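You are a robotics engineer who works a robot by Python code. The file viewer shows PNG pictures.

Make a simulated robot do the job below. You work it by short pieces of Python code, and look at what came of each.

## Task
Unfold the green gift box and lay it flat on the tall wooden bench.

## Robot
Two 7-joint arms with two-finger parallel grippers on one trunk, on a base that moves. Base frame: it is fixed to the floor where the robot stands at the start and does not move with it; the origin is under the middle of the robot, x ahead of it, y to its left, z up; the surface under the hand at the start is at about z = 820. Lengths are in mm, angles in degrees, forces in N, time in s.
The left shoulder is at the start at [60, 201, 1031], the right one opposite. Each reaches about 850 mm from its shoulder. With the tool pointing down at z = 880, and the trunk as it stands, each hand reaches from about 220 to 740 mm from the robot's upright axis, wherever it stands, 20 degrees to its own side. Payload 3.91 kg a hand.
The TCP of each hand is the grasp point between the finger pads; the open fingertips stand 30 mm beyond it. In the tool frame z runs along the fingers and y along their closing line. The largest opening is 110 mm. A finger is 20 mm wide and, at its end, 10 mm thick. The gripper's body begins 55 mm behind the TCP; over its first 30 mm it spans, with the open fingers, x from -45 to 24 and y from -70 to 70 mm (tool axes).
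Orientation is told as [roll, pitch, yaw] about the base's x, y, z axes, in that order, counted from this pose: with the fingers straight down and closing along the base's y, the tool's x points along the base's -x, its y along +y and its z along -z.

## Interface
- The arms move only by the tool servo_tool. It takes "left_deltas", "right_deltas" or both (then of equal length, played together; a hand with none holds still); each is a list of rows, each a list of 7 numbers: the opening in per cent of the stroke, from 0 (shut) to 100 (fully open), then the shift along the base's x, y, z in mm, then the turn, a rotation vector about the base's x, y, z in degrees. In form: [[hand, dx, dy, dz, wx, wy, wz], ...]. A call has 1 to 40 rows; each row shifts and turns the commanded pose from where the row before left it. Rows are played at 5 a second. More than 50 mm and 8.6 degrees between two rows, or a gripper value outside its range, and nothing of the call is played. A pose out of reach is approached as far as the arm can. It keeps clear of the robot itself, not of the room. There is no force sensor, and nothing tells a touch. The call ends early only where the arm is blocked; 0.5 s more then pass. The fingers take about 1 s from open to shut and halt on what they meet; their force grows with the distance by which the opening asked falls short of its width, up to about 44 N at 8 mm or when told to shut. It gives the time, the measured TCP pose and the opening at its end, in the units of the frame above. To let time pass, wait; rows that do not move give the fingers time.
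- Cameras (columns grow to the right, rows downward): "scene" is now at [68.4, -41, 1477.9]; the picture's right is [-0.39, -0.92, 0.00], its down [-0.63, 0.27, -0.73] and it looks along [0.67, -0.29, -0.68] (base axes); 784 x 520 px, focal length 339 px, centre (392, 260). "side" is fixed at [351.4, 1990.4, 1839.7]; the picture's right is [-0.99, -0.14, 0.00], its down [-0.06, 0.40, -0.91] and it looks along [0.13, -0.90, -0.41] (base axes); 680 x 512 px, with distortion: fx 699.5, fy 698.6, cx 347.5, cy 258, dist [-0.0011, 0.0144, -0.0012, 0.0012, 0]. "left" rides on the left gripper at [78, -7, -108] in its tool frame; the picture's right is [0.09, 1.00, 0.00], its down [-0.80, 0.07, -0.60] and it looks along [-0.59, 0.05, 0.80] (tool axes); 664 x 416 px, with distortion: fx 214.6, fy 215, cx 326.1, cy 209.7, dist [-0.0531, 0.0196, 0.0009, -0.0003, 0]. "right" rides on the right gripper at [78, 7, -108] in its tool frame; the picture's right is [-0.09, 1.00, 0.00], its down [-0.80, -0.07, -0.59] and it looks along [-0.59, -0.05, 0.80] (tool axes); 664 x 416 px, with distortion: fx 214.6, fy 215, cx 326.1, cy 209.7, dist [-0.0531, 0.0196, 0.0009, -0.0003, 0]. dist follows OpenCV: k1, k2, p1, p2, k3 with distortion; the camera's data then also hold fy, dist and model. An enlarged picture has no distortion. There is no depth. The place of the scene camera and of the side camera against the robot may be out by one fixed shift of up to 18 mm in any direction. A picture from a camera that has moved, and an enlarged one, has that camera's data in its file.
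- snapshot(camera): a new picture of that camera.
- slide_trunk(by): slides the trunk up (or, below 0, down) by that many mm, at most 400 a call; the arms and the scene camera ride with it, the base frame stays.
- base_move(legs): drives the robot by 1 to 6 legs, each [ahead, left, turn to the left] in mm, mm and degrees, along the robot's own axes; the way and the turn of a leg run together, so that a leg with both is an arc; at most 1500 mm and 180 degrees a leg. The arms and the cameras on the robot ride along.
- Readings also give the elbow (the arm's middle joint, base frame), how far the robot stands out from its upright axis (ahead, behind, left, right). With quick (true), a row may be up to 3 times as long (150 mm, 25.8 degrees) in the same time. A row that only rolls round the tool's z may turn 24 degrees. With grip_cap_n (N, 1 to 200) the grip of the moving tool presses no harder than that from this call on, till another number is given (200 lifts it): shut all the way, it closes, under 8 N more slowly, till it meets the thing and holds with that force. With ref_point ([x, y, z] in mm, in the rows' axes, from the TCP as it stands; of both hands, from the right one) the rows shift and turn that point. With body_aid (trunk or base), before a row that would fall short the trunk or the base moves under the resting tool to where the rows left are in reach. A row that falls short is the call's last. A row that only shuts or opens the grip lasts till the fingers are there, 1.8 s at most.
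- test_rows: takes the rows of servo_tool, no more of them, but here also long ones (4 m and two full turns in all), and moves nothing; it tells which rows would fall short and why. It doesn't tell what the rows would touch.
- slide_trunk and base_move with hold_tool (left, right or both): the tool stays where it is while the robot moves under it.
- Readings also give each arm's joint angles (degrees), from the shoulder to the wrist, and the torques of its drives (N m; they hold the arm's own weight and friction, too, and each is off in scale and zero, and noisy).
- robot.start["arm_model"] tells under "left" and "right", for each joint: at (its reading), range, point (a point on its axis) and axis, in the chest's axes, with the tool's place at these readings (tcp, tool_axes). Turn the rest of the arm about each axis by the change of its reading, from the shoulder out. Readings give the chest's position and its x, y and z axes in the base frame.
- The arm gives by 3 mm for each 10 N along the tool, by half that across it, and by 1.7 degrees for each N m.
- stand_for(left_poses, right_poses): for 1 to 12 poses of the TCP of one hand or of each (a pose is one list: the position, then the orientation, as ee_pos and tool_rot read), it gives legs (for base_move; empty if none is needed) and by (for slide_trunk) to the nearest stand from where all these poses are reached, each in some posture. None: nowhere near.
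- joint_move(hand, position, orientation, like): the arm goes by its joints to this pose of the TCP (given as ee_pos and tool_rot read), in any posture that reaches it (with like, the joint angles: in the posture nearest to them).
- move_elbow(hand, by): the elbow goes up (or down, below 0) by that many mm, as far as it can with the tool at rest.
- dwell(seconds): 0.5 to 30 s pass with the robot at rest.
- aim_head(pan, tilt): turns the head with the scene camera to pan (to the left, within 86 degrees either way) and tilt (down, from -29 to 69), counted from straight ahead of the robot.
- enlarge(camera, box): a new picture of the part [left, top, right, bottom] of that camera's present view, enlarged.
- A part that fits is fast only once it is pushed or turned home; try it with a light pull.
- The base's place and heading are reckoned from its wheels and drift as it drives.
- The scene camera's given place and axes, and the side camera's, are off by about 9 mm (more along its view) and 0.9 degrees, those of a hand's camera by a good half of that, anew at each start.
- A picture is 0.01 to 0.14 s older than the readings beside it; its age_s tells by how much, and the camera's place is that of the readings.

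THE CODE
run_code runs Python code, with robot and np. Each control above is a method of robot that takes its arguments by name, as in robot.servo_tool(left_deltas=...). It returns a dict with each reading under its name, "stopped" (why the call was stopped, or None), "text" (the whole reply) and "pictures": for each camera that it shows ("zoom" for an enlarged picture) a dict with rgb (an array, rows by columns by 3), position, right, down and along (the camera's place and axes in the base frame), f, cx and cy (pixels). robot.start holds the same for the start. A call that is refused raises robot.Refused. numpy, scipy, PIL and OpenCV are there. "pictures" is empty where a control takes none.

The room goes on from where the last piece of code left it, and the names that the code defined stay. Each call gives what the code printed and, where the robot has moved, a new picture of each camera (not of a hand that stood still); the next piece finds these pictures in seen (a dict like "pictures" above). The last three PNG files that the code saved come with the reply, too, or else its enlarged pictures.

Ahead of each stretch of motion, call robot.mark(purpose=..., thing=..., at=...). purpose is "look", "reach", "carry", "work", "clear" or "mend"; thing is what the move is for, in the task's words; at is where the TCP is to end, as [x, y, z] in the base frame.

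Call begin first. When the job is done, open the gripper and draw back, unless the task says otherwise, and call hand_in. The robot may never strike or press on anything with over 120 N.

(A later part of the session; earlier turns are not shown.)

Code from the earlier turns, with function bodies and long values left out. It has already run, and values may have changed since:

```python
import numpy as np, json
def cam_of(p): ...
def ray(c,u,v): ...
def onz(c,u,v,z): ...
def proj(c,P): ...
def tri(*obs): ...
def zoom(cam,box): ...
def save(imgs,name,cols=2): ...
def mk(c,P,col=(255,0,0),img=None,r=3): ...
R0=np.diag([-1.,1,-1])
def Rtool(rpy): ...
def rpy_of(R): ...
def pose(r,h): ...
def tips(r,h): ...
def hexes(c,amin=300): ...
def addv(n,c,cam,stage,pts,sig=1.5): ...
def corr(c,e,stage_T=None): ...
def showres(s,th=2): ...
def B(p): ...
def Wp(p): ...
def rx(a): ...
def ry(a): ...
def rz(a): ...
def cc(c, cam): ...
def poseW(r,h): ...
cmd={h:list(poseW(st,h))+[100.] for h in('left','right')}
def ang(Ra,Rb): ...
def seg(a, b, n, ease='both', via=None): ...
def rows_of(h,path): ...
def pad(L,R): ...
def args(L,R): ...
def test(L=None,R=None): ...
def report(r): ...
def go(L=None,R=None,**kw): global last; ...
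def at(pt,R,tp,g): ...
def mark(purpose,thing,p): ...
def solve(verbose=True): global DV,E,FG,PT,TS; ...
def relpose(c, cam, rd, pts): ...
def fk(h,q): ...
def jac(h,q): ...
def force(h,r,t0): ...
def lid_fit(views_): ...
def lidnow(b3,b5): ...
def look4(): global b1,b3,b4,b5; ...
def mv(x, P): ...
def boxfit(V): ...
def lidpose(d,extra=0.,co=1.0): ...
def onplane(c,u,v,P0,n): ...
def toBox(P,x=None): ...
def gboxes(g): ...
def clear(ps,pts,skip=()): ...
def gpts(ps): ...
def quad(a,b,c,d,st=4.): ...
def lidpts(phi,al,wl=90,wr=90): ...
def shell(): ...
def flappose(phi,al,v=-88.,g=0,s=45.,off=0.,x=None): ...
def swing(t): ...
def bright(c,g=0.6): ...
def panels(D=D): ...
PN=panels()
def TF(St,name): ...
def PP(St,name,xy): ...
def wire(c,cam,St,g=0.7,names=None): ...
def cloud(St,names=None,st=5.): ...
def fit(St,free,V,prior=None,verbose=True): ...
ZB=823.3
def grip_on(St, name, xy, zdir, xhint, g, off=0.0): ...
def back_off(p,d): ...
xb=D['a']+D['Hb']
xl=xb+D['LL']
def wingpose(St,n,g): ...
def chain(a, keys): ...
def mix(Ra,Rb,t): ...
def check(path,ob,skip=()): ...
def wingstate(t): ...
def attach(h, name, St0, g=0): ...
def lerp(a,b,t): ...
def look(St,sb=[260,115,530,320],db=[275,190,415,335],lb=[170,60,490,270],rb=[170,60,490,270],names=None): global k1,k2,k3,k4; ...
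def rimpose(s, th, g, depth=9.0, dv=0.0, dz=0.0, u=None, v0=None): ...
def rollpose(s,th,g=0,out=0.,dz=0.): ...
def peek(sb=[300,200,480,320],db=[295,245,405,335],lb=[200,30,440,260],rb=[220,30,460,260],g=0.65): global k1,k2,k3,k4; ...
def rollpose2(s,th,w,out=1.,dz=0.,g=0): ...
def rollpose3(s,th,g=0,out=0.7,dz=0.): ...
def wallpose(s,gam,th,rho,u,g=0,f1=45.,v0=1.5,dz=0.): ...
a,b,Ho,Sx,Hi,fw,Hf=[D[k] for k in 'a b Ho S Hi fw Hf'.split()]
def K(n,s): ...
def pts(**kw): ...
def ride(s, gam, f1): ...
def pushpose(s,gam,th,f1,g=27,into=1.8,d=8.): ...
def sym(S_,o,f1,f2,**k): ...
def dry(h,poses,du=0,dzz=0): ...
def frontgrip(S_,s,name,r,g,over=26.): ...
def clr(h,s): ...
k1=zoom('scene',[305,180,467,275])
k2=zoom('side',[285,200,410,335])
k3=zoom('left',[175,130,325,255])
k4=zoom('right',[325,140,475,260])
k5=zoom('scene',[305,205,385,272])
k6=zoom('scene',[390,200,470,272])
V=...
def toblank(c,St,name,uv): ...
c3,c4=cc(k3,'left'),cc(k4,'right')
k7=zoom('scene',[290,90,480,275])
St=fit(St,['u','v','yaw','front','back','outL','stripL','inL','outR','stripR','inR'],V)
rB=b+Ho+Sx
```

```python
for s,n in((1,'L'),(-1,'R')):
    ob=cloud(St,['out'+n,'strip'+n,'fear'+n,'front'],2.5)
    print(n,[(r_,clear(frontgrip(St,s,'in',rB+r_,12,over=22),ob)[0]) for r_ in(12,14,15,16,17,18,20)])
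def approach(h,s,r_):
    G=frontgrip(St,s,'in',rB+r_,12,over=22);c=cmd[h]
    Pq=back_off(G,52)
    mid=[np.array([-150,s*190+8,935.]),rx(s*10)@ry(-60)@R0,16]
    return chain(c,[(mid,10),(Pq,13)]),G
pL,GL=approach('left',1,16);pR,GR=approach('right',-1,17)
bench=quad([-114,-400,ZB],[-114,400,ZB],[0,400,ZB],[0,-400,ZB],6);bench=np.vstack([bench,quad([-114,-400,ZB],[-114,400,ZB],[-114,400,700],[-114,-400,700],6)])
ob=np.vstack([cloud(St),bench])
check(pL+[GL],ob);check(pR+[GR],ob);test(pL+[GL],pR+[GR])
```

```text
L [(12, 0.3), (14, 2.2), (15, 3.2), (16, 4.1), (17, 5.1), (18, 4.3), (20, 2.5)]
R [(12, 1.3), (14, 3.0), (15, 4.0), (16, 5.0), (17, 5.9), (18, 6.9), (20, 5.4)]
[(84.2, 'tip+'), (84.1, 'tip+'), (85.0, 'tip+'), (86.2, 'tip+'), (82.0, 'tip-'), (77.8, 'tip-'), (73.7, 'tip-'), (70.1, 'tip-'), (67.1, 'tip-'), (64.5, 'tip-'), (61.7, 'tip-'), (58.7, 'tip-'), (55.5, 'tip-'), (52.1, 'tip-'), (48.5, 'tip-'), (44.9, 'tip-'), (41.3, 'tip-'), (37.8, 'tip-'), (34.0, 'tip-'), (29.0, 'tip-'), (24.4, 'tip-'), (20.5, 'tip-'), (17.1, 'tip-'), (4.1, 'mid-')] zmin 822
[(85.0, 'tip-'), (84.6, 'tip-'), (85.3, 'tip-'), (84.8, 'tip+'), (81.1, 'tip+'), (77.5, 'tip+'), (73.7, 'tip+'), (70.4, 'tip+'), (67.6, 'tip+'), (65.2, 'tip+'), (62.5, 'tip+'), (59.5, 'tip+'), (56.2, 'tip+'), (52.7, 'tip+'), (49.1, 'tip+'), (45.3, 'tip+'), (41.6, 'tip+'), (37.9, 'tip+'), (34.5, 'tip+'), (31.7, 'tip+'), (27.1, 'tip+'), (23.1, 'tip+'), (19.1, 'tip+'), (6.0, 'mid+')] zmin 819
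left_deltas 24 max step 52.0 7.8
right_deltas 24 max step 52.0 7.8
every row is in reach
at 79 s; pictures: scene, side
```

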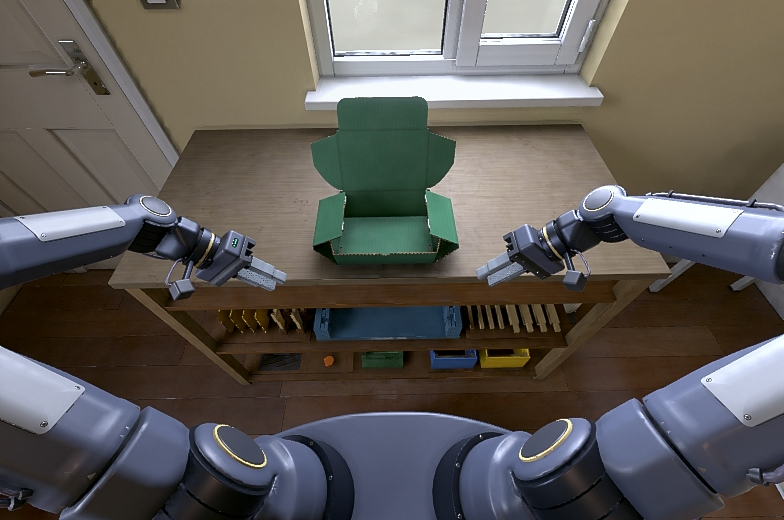

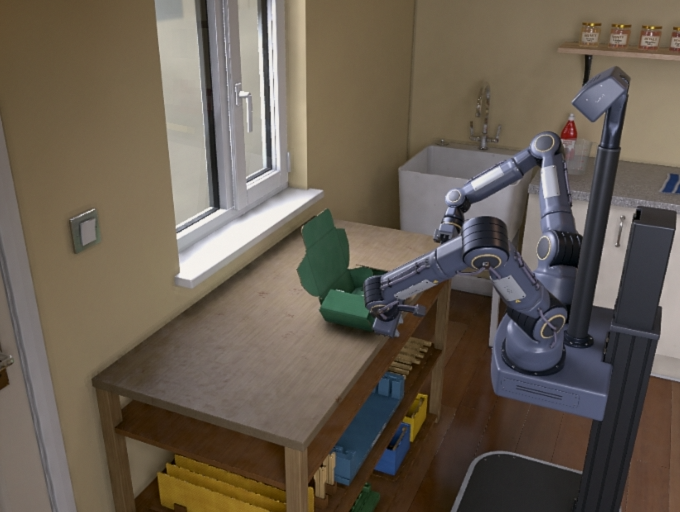

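```python
def approach(h,s,r_):
    G=frontgrip(St,s,'in',rB+r_,12,over=22);c=cmd[h]
    mid=[np.array([-155,s*190+8,935.]),rx(s*10)@ry(-60)@R0,16]
    return chain(c,[(mid,10),(back_off(G,60),12),(back_off(G,38),2)]),G
pL,GL=approach('left',1,17);pR,GR=approach('right',-1,18.5)
print(min(clear(p,ob) for p in pL),min(clear(p,ob) for p in pR))
mark('reach','green gift box: inner side walls',GR[0])
r=go(pL,pR)
look(St,sb=[290,170,480,300],db=[285,215,440,345],lb=[240,100,420,260],rb=[240,100,420,260],names=['inL','inR','outL','outR','stripL','stripR','fearL','fearR'])
```

```text
(12.7, 'tip-') (14.3, 'tip+')
t 88.8 stopped None
left W [-113.8  149.   897.6] meas-cmd [-0.2  0.1  1.6] rot [ 0.2  0.3 -0.1] grip 13.2 
   q [49.6, 84.6, 45.8, 135.9, -29.0, -93.4, -142.2] tau [-3.91, -11.26, 5.33, 2.82, -1.07, -0.39, -0.1] elbow [-299.8  452.4  970. ]
right W [-113.5 -135.2  893.8] meas-cmd [ 1.  -1.2  0.8] rot [0.3 0.2 0.3] grip 13.1 
   q [-66.3, 99.3, -53.9, 134.4, 37.1, -77.4, -11.3] tau [-2.75, -11.08, -4.73, 2.55, 0.89, -0.86, 0.02] elbow [-386.7  100.1 1081.7]
["left joints allow a turn about the tool's z of: [80.0, -350.0]", "right joints allow a turn about the tool's z of: [340.0, -20.0]"]
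at 89 s; pictures: scene, right, left, side, f.png
```

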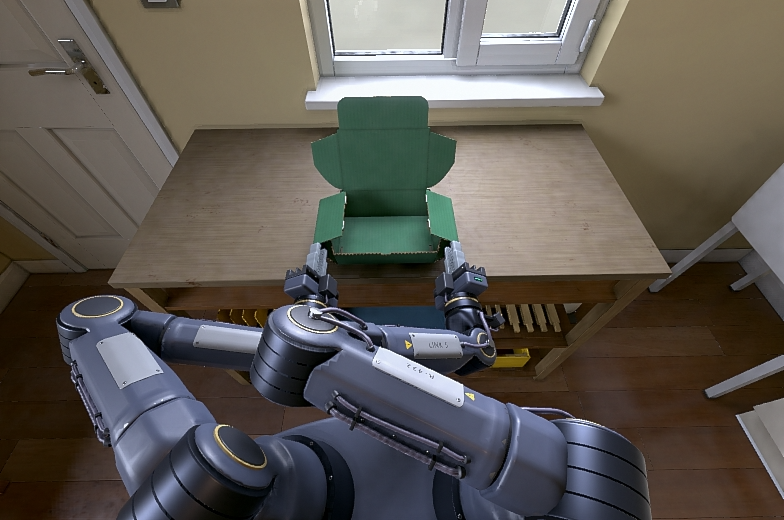

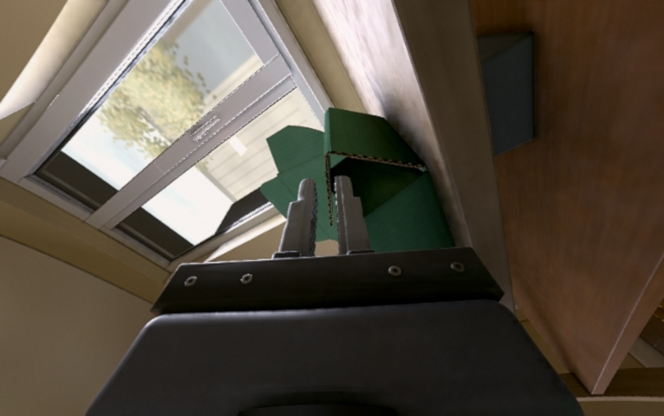

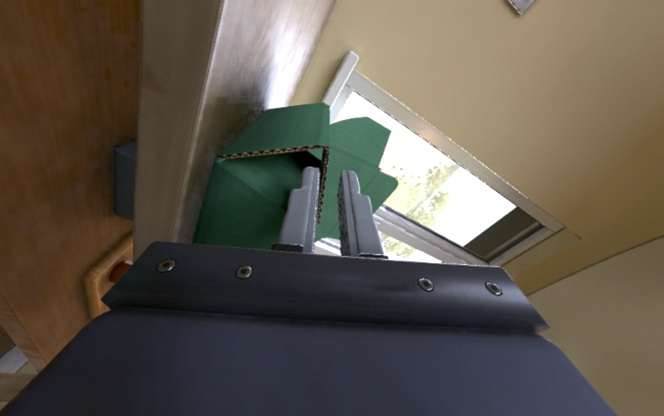

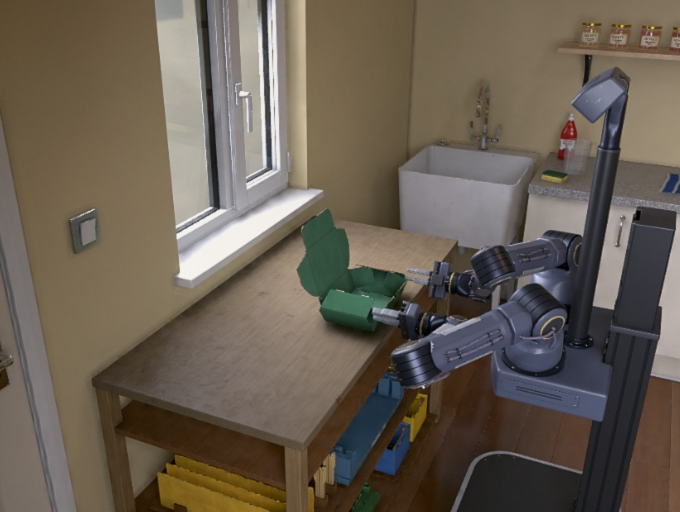

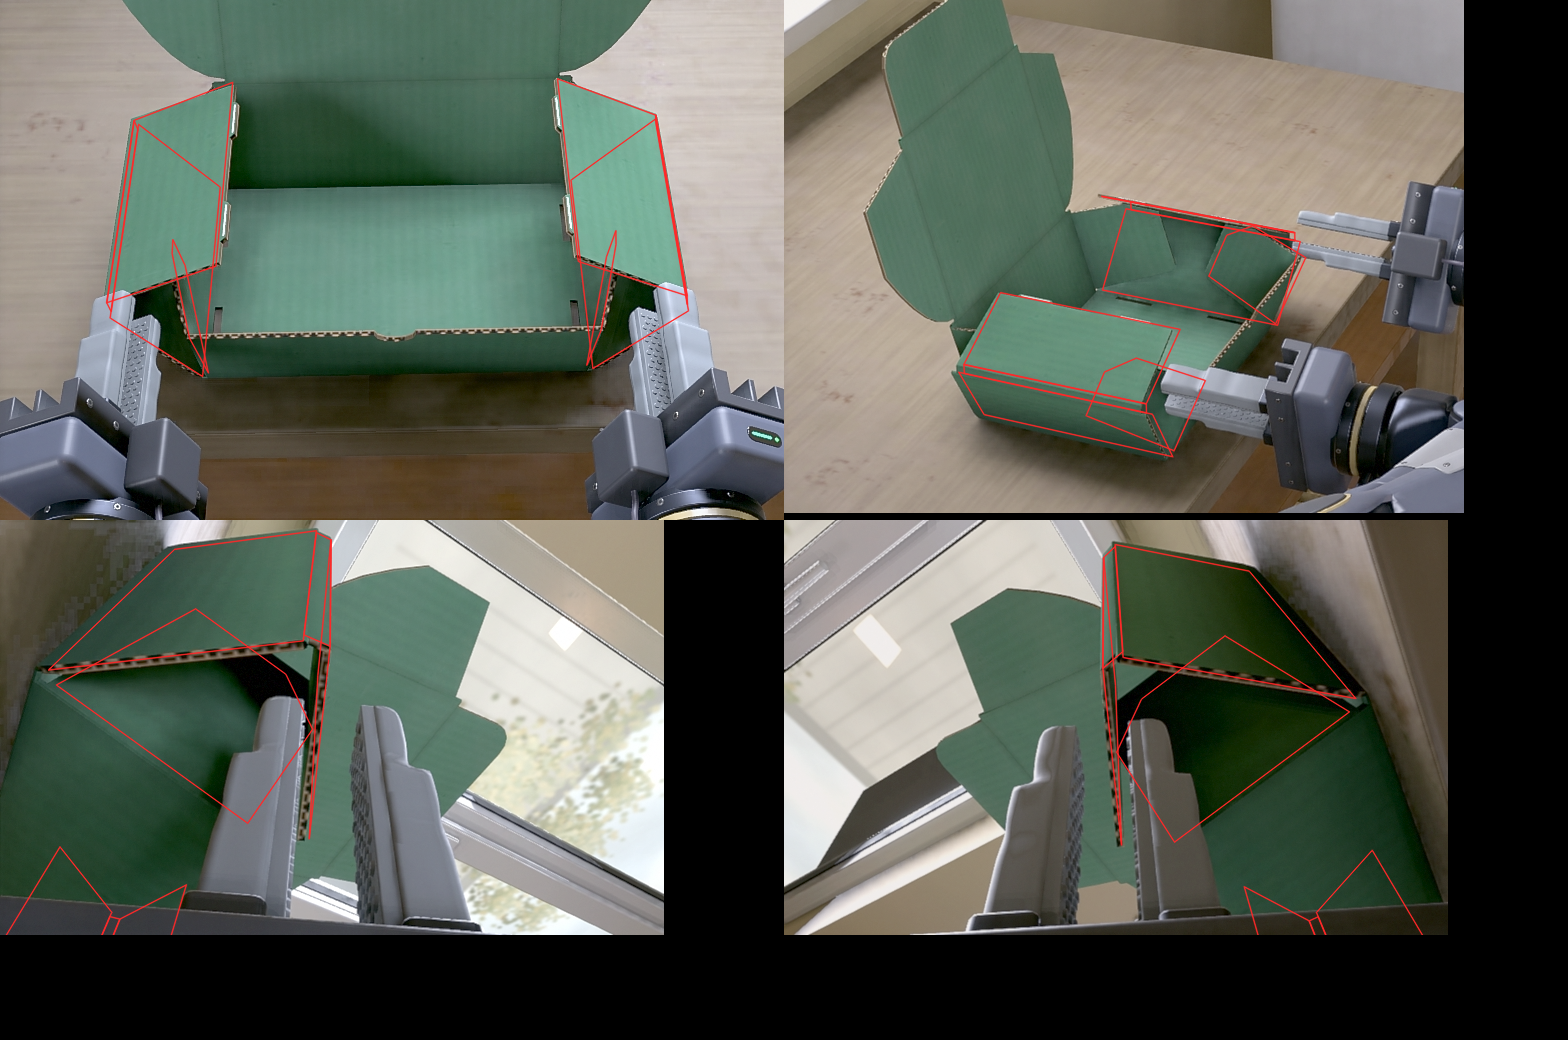

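```python
cmd['left'][0]=cmd['left'][0]+[-0.2,0.1,1.6];cmd['right'][0]=cmd['right'][0]+[0.7,-1.0,0.6]
def fg(S_,g=0,rl=17,rr=18.5,over=22,name='in'): return frontgrip(S_,1,name,rB+rl,g,over),frontgrip(S_,-1,name,rB+rr,g,over)
Sa=sym(St,42,0,0,dz=3);Sb=sym(St,40,-27,-27,dz=3)
keys=[St,Sa,Sb,sym(St,45,0,0),sym(St,20,0,0,dz=20),sym(St,-28,0,0,dz=85),sym(St,0,0,0)]
P=[fg(lerp(keys[i],keys[i+1],t)) for i in range(len(keys)-1) for t in(0.01,.25,.5,.75,1)]
test([p[0] for p in P],[p[1] for p in P])
print([clear(p[0],bench) for p in P[::3]],min(clear(p[0],gpts(p[1])) for p in P))
```

```text
left_deltas 30 max step 38.2 28.4
right_deltas 30 max step 37.3 27.9
every row is in reach
[(16.7, 'body'), (33.8, 'body'), (16.4, 'body'), (16.4, 'body'), (16.3, 'body'), (16.5, 'body'), (16.3, 'body'), (16.3, 'body'), (16.4, 'body'), (3.8, 'base+')] (159.9, 'body')
at 89 s; pictures: scene, side
```

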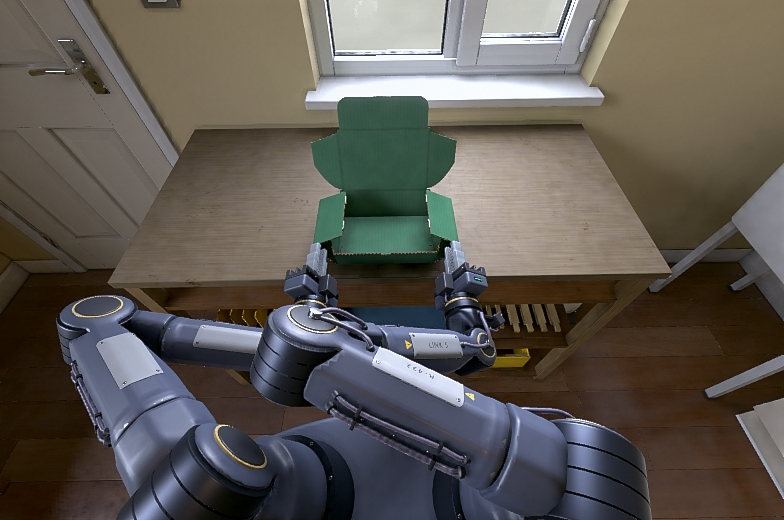

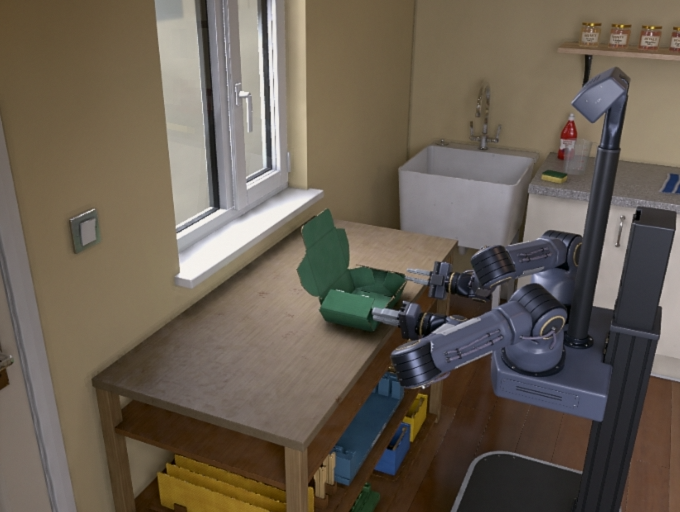

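```python
GL,GR=fg(St,12)
mark('reach','green gift box: inner side walls',GR[0])
r=go(seg(cmd['left'],GL,3,'out'),seg(cmd['right'],GR,3,'out'))
SW=['inL','inR','outL','outR','stripL','stripR']
look(St,sb=[290,170,480,300],db=[285,215,440,345],lb=[220,100,420,260],rb=[240,100,440,260],names=SW)
```

```text
t 89.9 stopped None
left W [-76.6 146.6 894.6] meas-cmd [-1.  -2.1 -1.4] rot [ 0.1  0.2 -0.1] grip 13.2 
   q [48.4, 83.9, 48.1, 129.1, -26.5, -87.3, -140.0] tau [-3.75, -12.26, 5.31, 2.92, -1.09, -0.4, -0.09] elbow [-296.3  449.3  979.4]
right W [ -74.9 -134.3  893.1] meas-cmd [ 1.6 -0.2  0.1] rot [0.3 0.2 0.3] grip 13.1 
   q [-62.8, 98.8, -57.6, 127.8, 33.6, -73.7, -13.0] tau [-3.77, -11.94, -4.8, 2.21, 0.95, -0.79, -0.02] elbow [-370.3   91.7 1086. ]
["left joints allow a turn about the tool's z of: [90.0, -350.0]", "right joints allow a turn about the tool's z of: [340.0, -30.0]"]
at 90 s; pictures: scene, right, left, side, f.png
```

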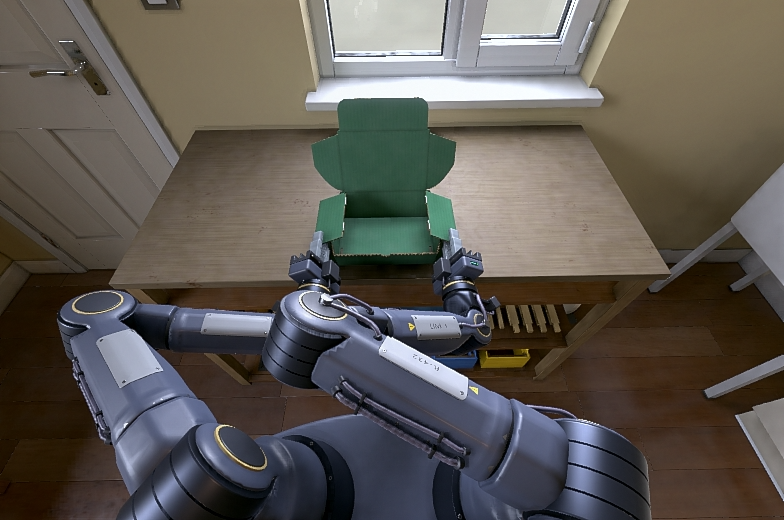

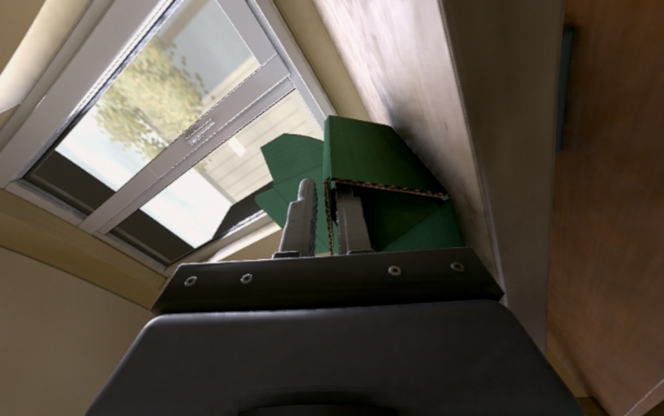

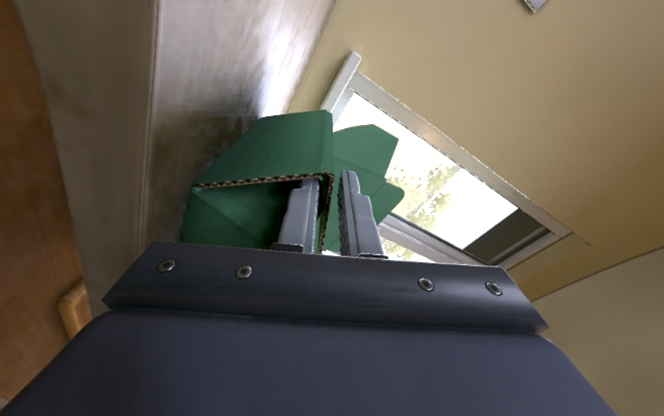

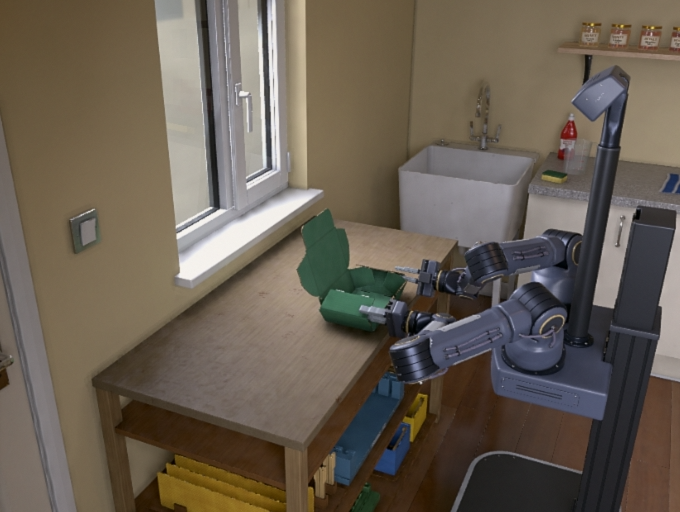

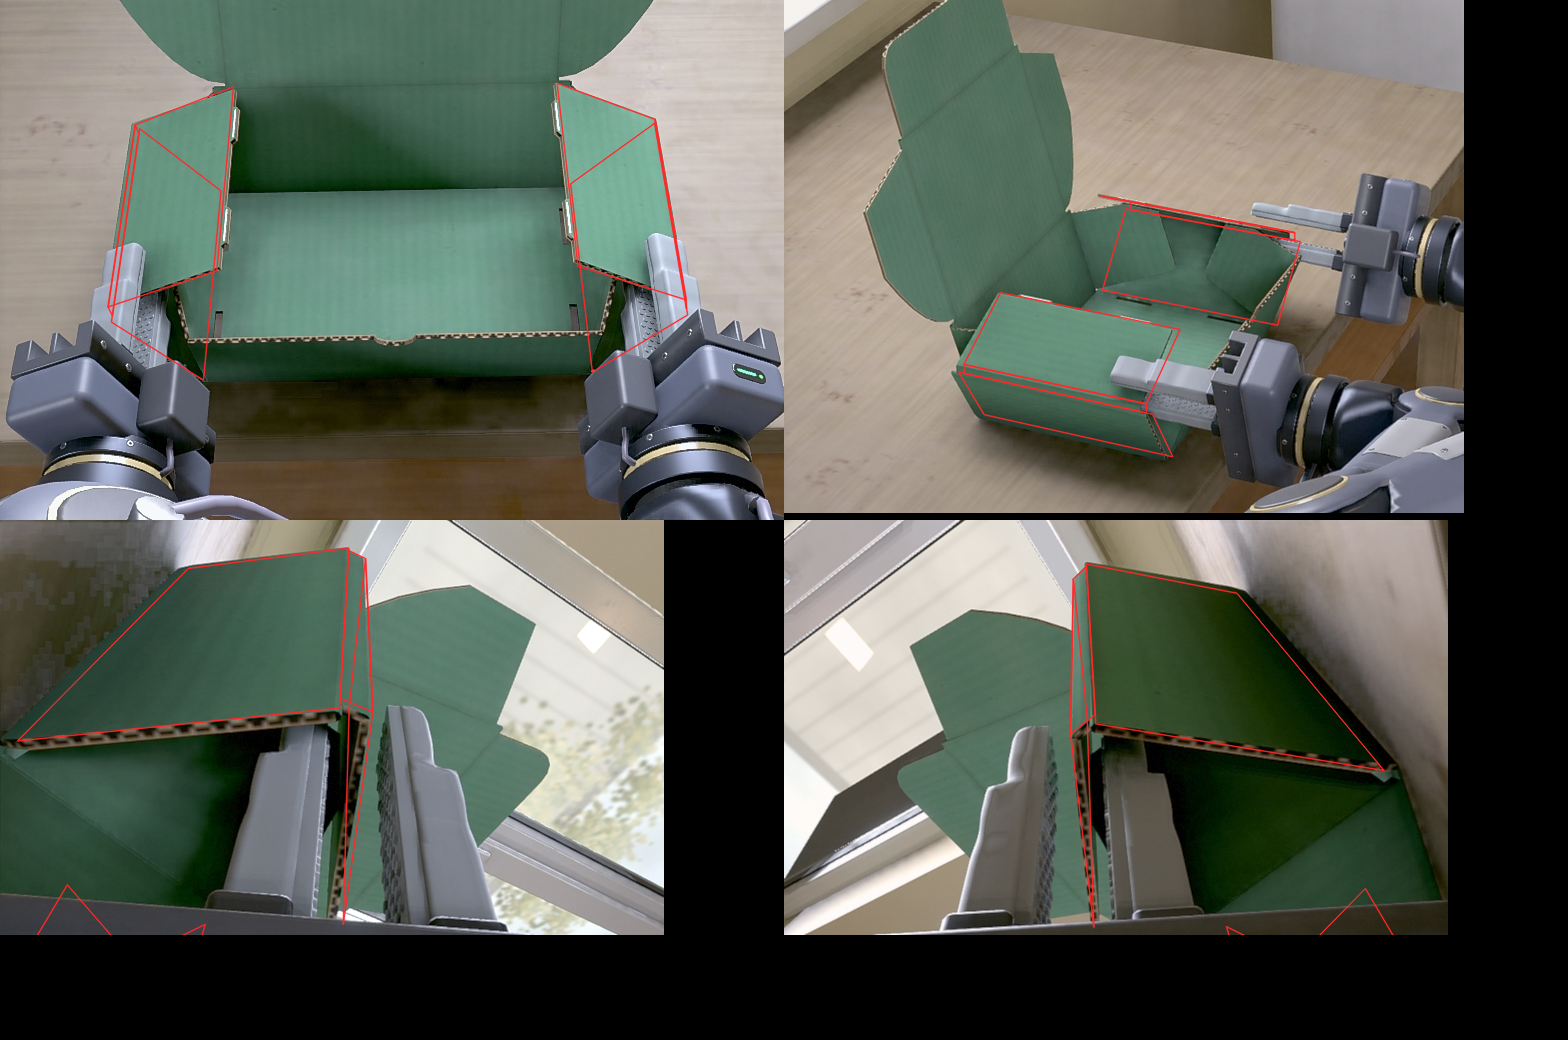

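```python
cmd['left'][0]=cmd['left'][0]+[-0.7,-1.6,-1.0];cmd['right'][0]=cmd['right'][0]+[1.0,0,0]
RLr=18.2
def fg(S_,g=0,rl=None,rr=18.5,over=22,name='in'): return frontgrip(S_,1,name,rB+(RLr if rl is None else rl),g,over),frontgrip(S_,-1,name,rB+rr,g,over)
def ramp(n):
    t=np.arange(1,n+1)/n;w=np.minimum(1,np.minimum(np.arange(1,n+1)/2.,np.arange(n,0,-1)/2.));return np.cumsum(w)/w.sum()
Sa=sym(St,42,0,0,dz=3)
SS=[dict(lerp(St,Sa,t),dz=min(3,20*t)) for t in ramp(16)]
P=[fg(St,11),fg(St,0)]+[fg(s) for s in SS]
pL,pR=[p[0] for p in P],[p[1] for p in P]
mark('work','green gift box: inner side walls',pR[-1][0])
r=go(pL,pR,grip_cap_n=25)
St=Sa
look(St,sb=[270,150,500,300],db=[285,215,440,345],lb=[200,40,460,260],rb=[200,40,460,260],names=SW)
```

```text
t 94.7 stopped None
left W [-76.1 192.6 891.6] meas-cmd [-0.6  0.  -0.9] rot [ 0.3 -0.3  0. ] grip 1.9 
   q [72.8, 103.6, 64.7, 130.1, -32.3, -63.5, -51.5] tau [-2.74, -9.94, 5.2, 4.43, -1.24, 0.21, -0.02] elbow [-421.8  469.   847.3]
right W [ -77.7 -176.4  893.6] meas-cmd [-1.1 -0.   0.9] rot [ 0.1 -0.1 -0.2] grip 2.1 
   q [-30.6, 70.5, -35.7, 129.6, 14.2, -96.5, 64.2] tau [-4.22, -11.96, -1.59, 0.62, 0.48, -1.3, 0.05] elbow [-249.5  -90.5 1187.7]
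["left joints allow a turn about the tool's z of: [250.0, -240.0]", "right joints allow a turn about the tool's z of: [230.0, -290.0]"]
at 95 s; pictures: scene, right, left, side, f.png
```

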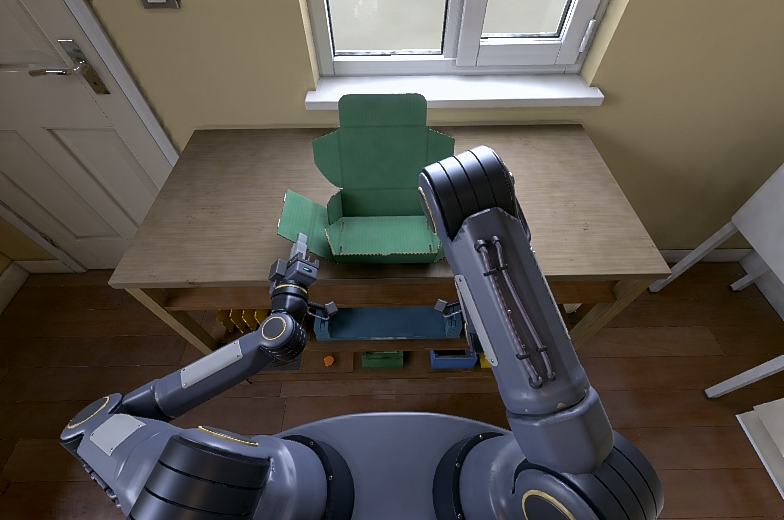

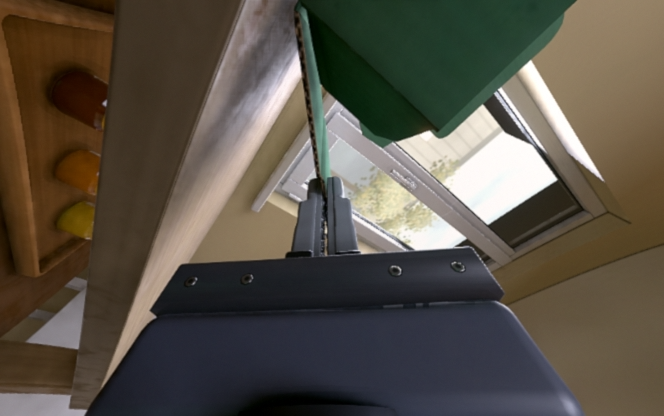

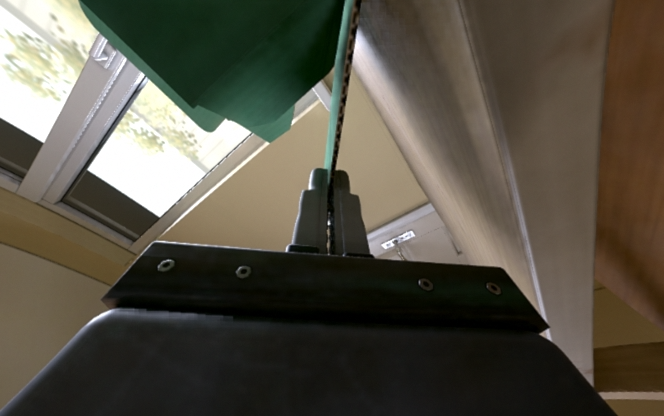

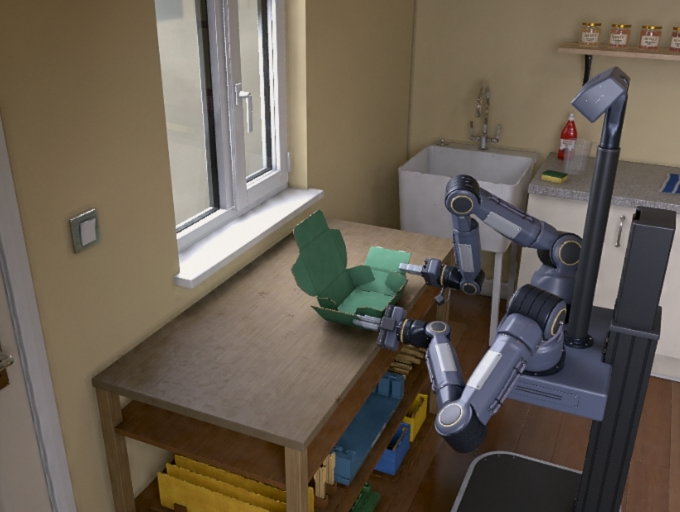

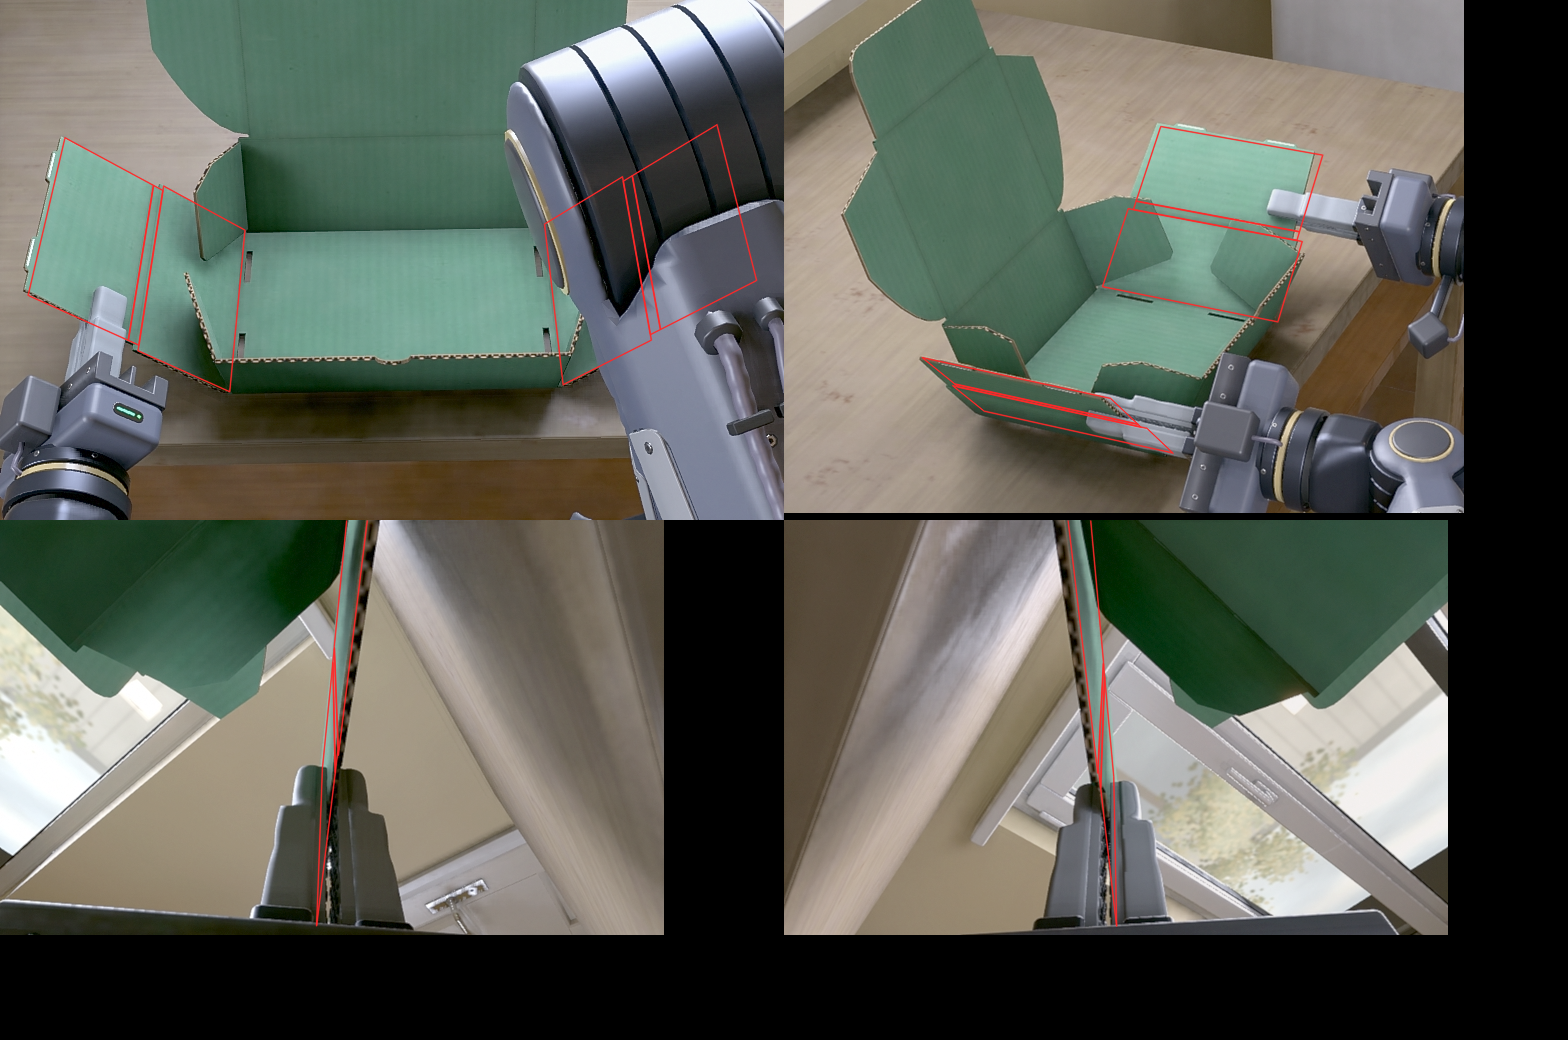

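```python
Sb=sym(St,42,-27,-27,dz=2.5)
P=[fg(lerp(Sa,Sb,t)) for t in ramp(8)]
pL,pR=[p[0] for p in P],[p[1] for p in P]
mark('work','green gift box: inner side walls',pR[-1][0])
r=go(pL,pR)
St=Sb
k1=zoom('scene',[270,190,345,275]);k2=zoom('side',[300,235,420,335]);k3=zoom('left',[270,90,410,220]);k4=zoom('right',[250,95,390,225])
save([bright(k,.6) for k in(k1,k2,k3,k4)],'g.png')
save([wire(k1,'scene',St,names=SW),wire(k2,'side',St,names=SW),wire(k3,'left',St,names=SW),wire(k4,'right',St,names=SW)],'f.png')
```

```text
t 97.3 stopped None
left W [-75.6 198.4 873.3] meas-cmd [-0.1 -0.1  0.4] rot [0.2 0.2 0.4] grip 1.9 
   q [73.9, 102.5, 61.0, 128.2, -35.9, -62.7, 7.4] tau [-2.4, -9.69, 5.38, 4.77, -1.22, -0.17, -0.01] elbow [-425.2  475.3  853.2]
right W [ -77.2 -183.6  872. ] meas-cmd [-0.6 -1.1 -0.8] rot [ 0.3  0.2 -0.2] grip 2.1 
   q [-12.3, 66.7, -20.1, 127.6, 3.8, -101.5, 101.5] tau [-4.59, -13.08, -0.47, 0.74, 0.01, -1.35, 0.05] elbow [-221.1 -188.9 1176.7]
["left joints allow a turn about the tool's z of: [340.0, -180.0]", "right joints allow a turn about the tool's z of: [180.0, -340.0]"]
at 97 s; pictures: scene, right, left, side, g.png, f.png
```

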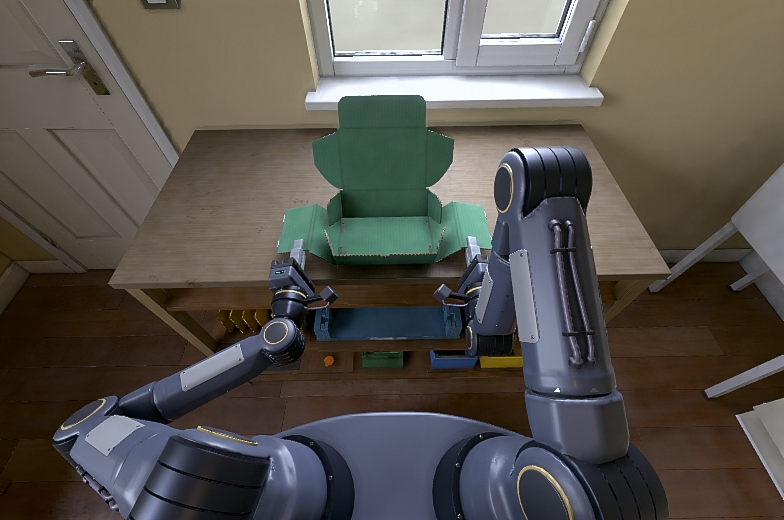

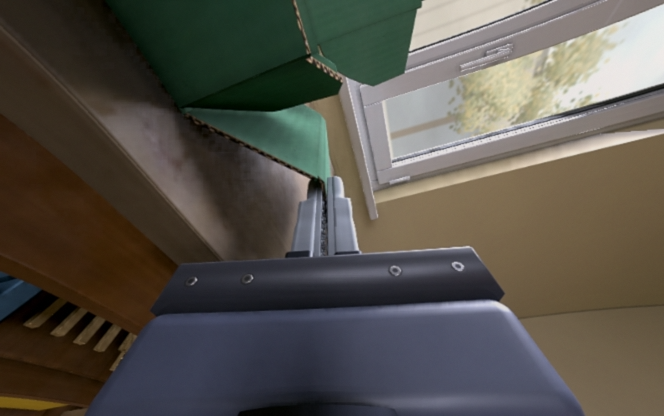

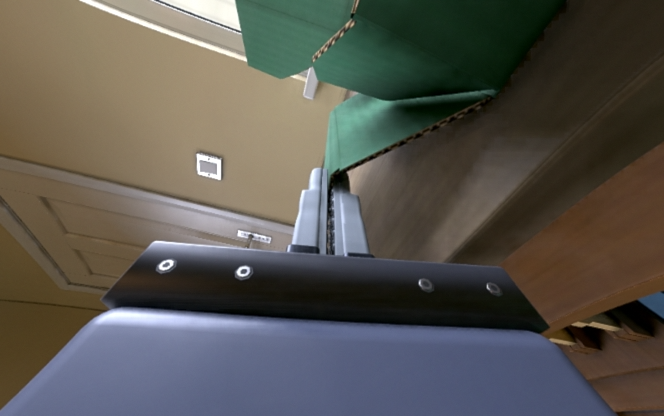

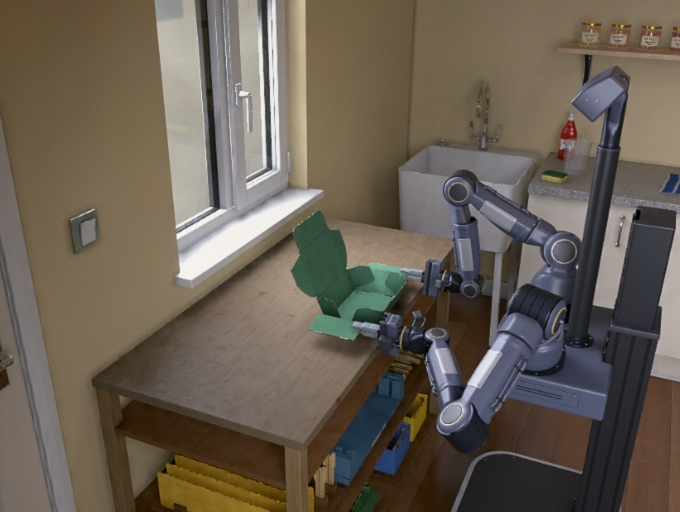

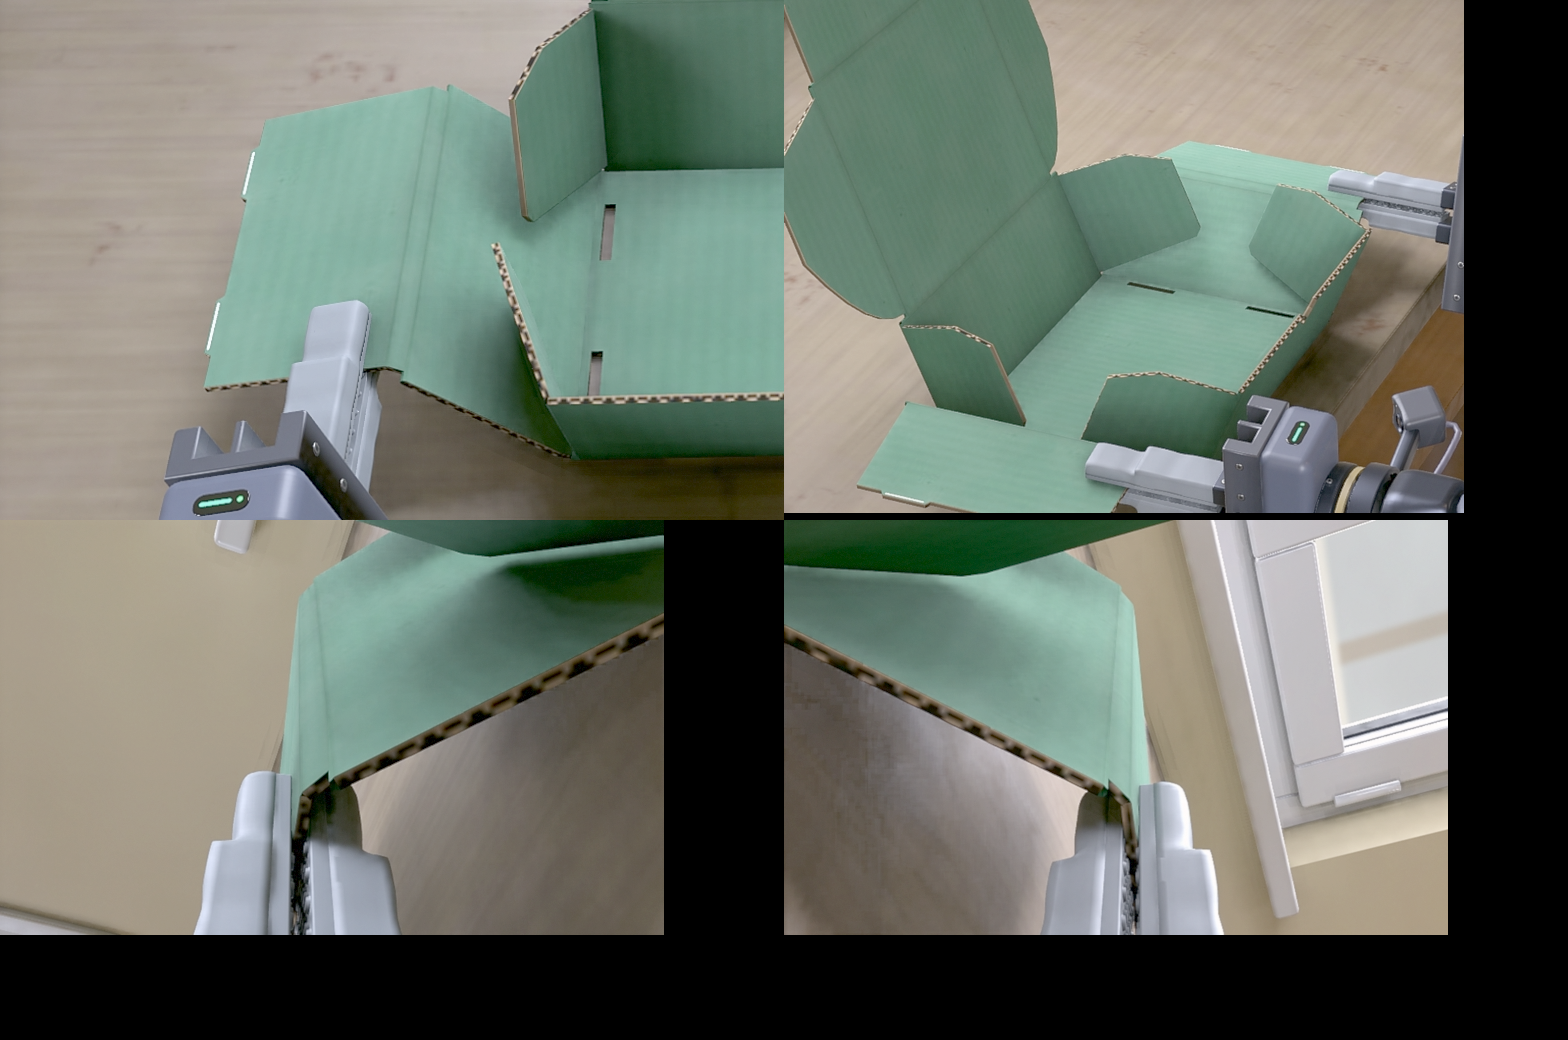

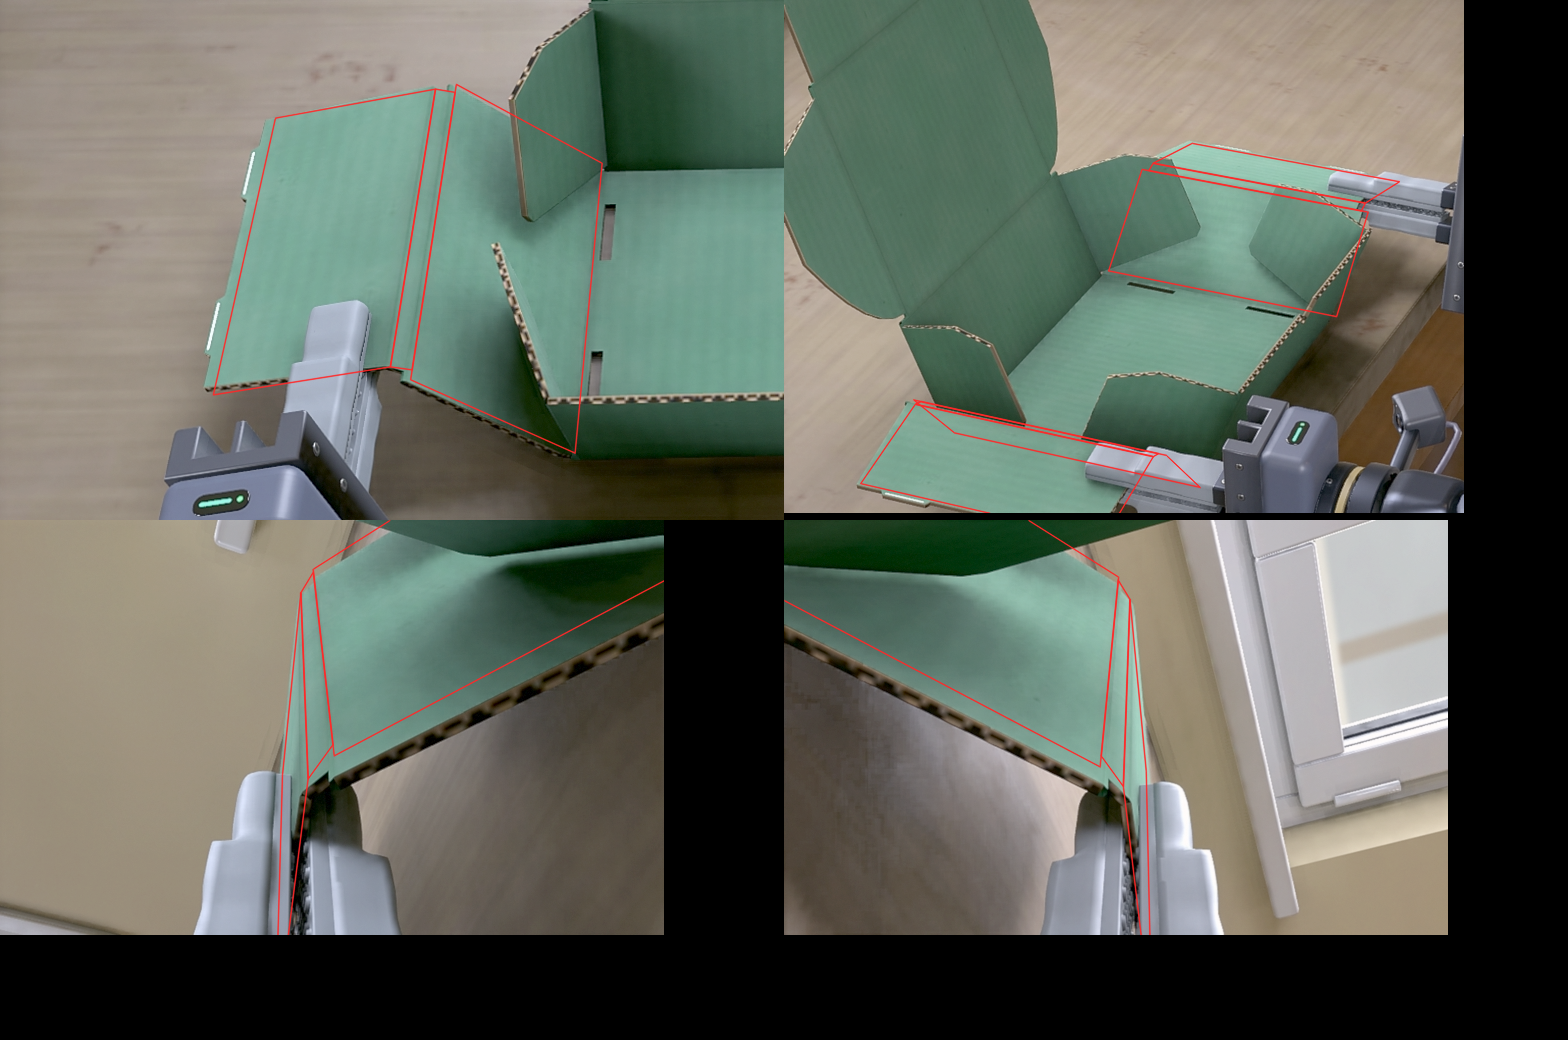

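```python
def og(S_,g=0,r_=55,over=22): return frontgrip(S_,1,'out',b+r_,g,over),frontgrip(S_,-1,'out',b+r_,g,over)
Sc=sym(St,46,-3,-3,dz=0.8)
P1=[fg(lerp(Sb,Sc,t)) for t in ramp(7)]
Sc=dict(Sc,dz=0)
a1_=fg(Sc,11);a2_=og(Sc,11)
P2=[(fg(dict(Sc,dz=.8),11))]+list(zip(seg(a1_[0],a2_[0],3),seg(a1_[1],a2_[1],3)))
ob=np.vstack([cloud(dict(Sc,fearL=69,fearR=69),['fearL','fearR','front'],3),bench])
print([clear(p[0],ob) for p in P1[::2]+P2])
Sd=sym(St,-28,-2,-2,dz=92);Se=sym(St,0,-2,-2,dz=1,u=-67)
P3=[og(dict(lerp(Sc,Sd,t),dz=92*(0.35*t+0.65*t*t))) for t in ramp(11)]
P4=[og(dict(lerp(Sd,Se,t),u=Sd['u']+(-67-Sd['u'])*min(1,t*1.25))) for t in ramp(7)]
P5=[og(Se,30),[back_off(p,30) for p in og(Se,30)]]
PA=P1+P2+P3+P4+P5
test([p[0] for p in PA],[p[1] for p in PA])
print([clear(p[0],bench) for p in P3+P4+P5])
```

```text
[(16.4, 'body'), (16.4, 'body'), (16.4, 'body'), (16.5, 'body'), (16.5, 'body'), (16.4, 'body'), (15.4, 'tip-'), (7.9, 'tip-')]
left_deltas 31 max step 30.0 8.7
right_deltas 31 max step 30.0 8.7
left hand would fall short: row 31 (row 31: the arm would meet the robot's body; short by 28.0 mm and 0.0 degrees; the last pose is in reach with the trunk moved by -100.0 mm; with body_aid the robot looks for a place from which the rows are in reach)
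right hand would fall short: row 31 (row 31: the arm would meet the robot's body; short by 18.0 mm and 0.0 degrees; the last pose is in reach with the trunk moved by -100.0 mm; with body_aid the robot looks for a place from which the rows are in reach)
[(16.4, 'body'), (16.4, 'body'), (16.4, 'body'), (16.4, 'body'), (16.4, 'body'), (16.4, 'body'), (16.4, 'body'), (16.5, 'body'), (16.5, 'body'), (16.5, 'body'), (16.6, 'body'), (23.5, 'body'), (33.4, 'mid+'), (22.8, 'mid+'), (14.9, 'mid+'), (7.7, 'tip+'), (-0.3, 'tip+'), (-0.3, 'tip+'), (-0.3, 'tip+'), (29.7, 'tip+')]
at 97 s; pictures: scene, side
```

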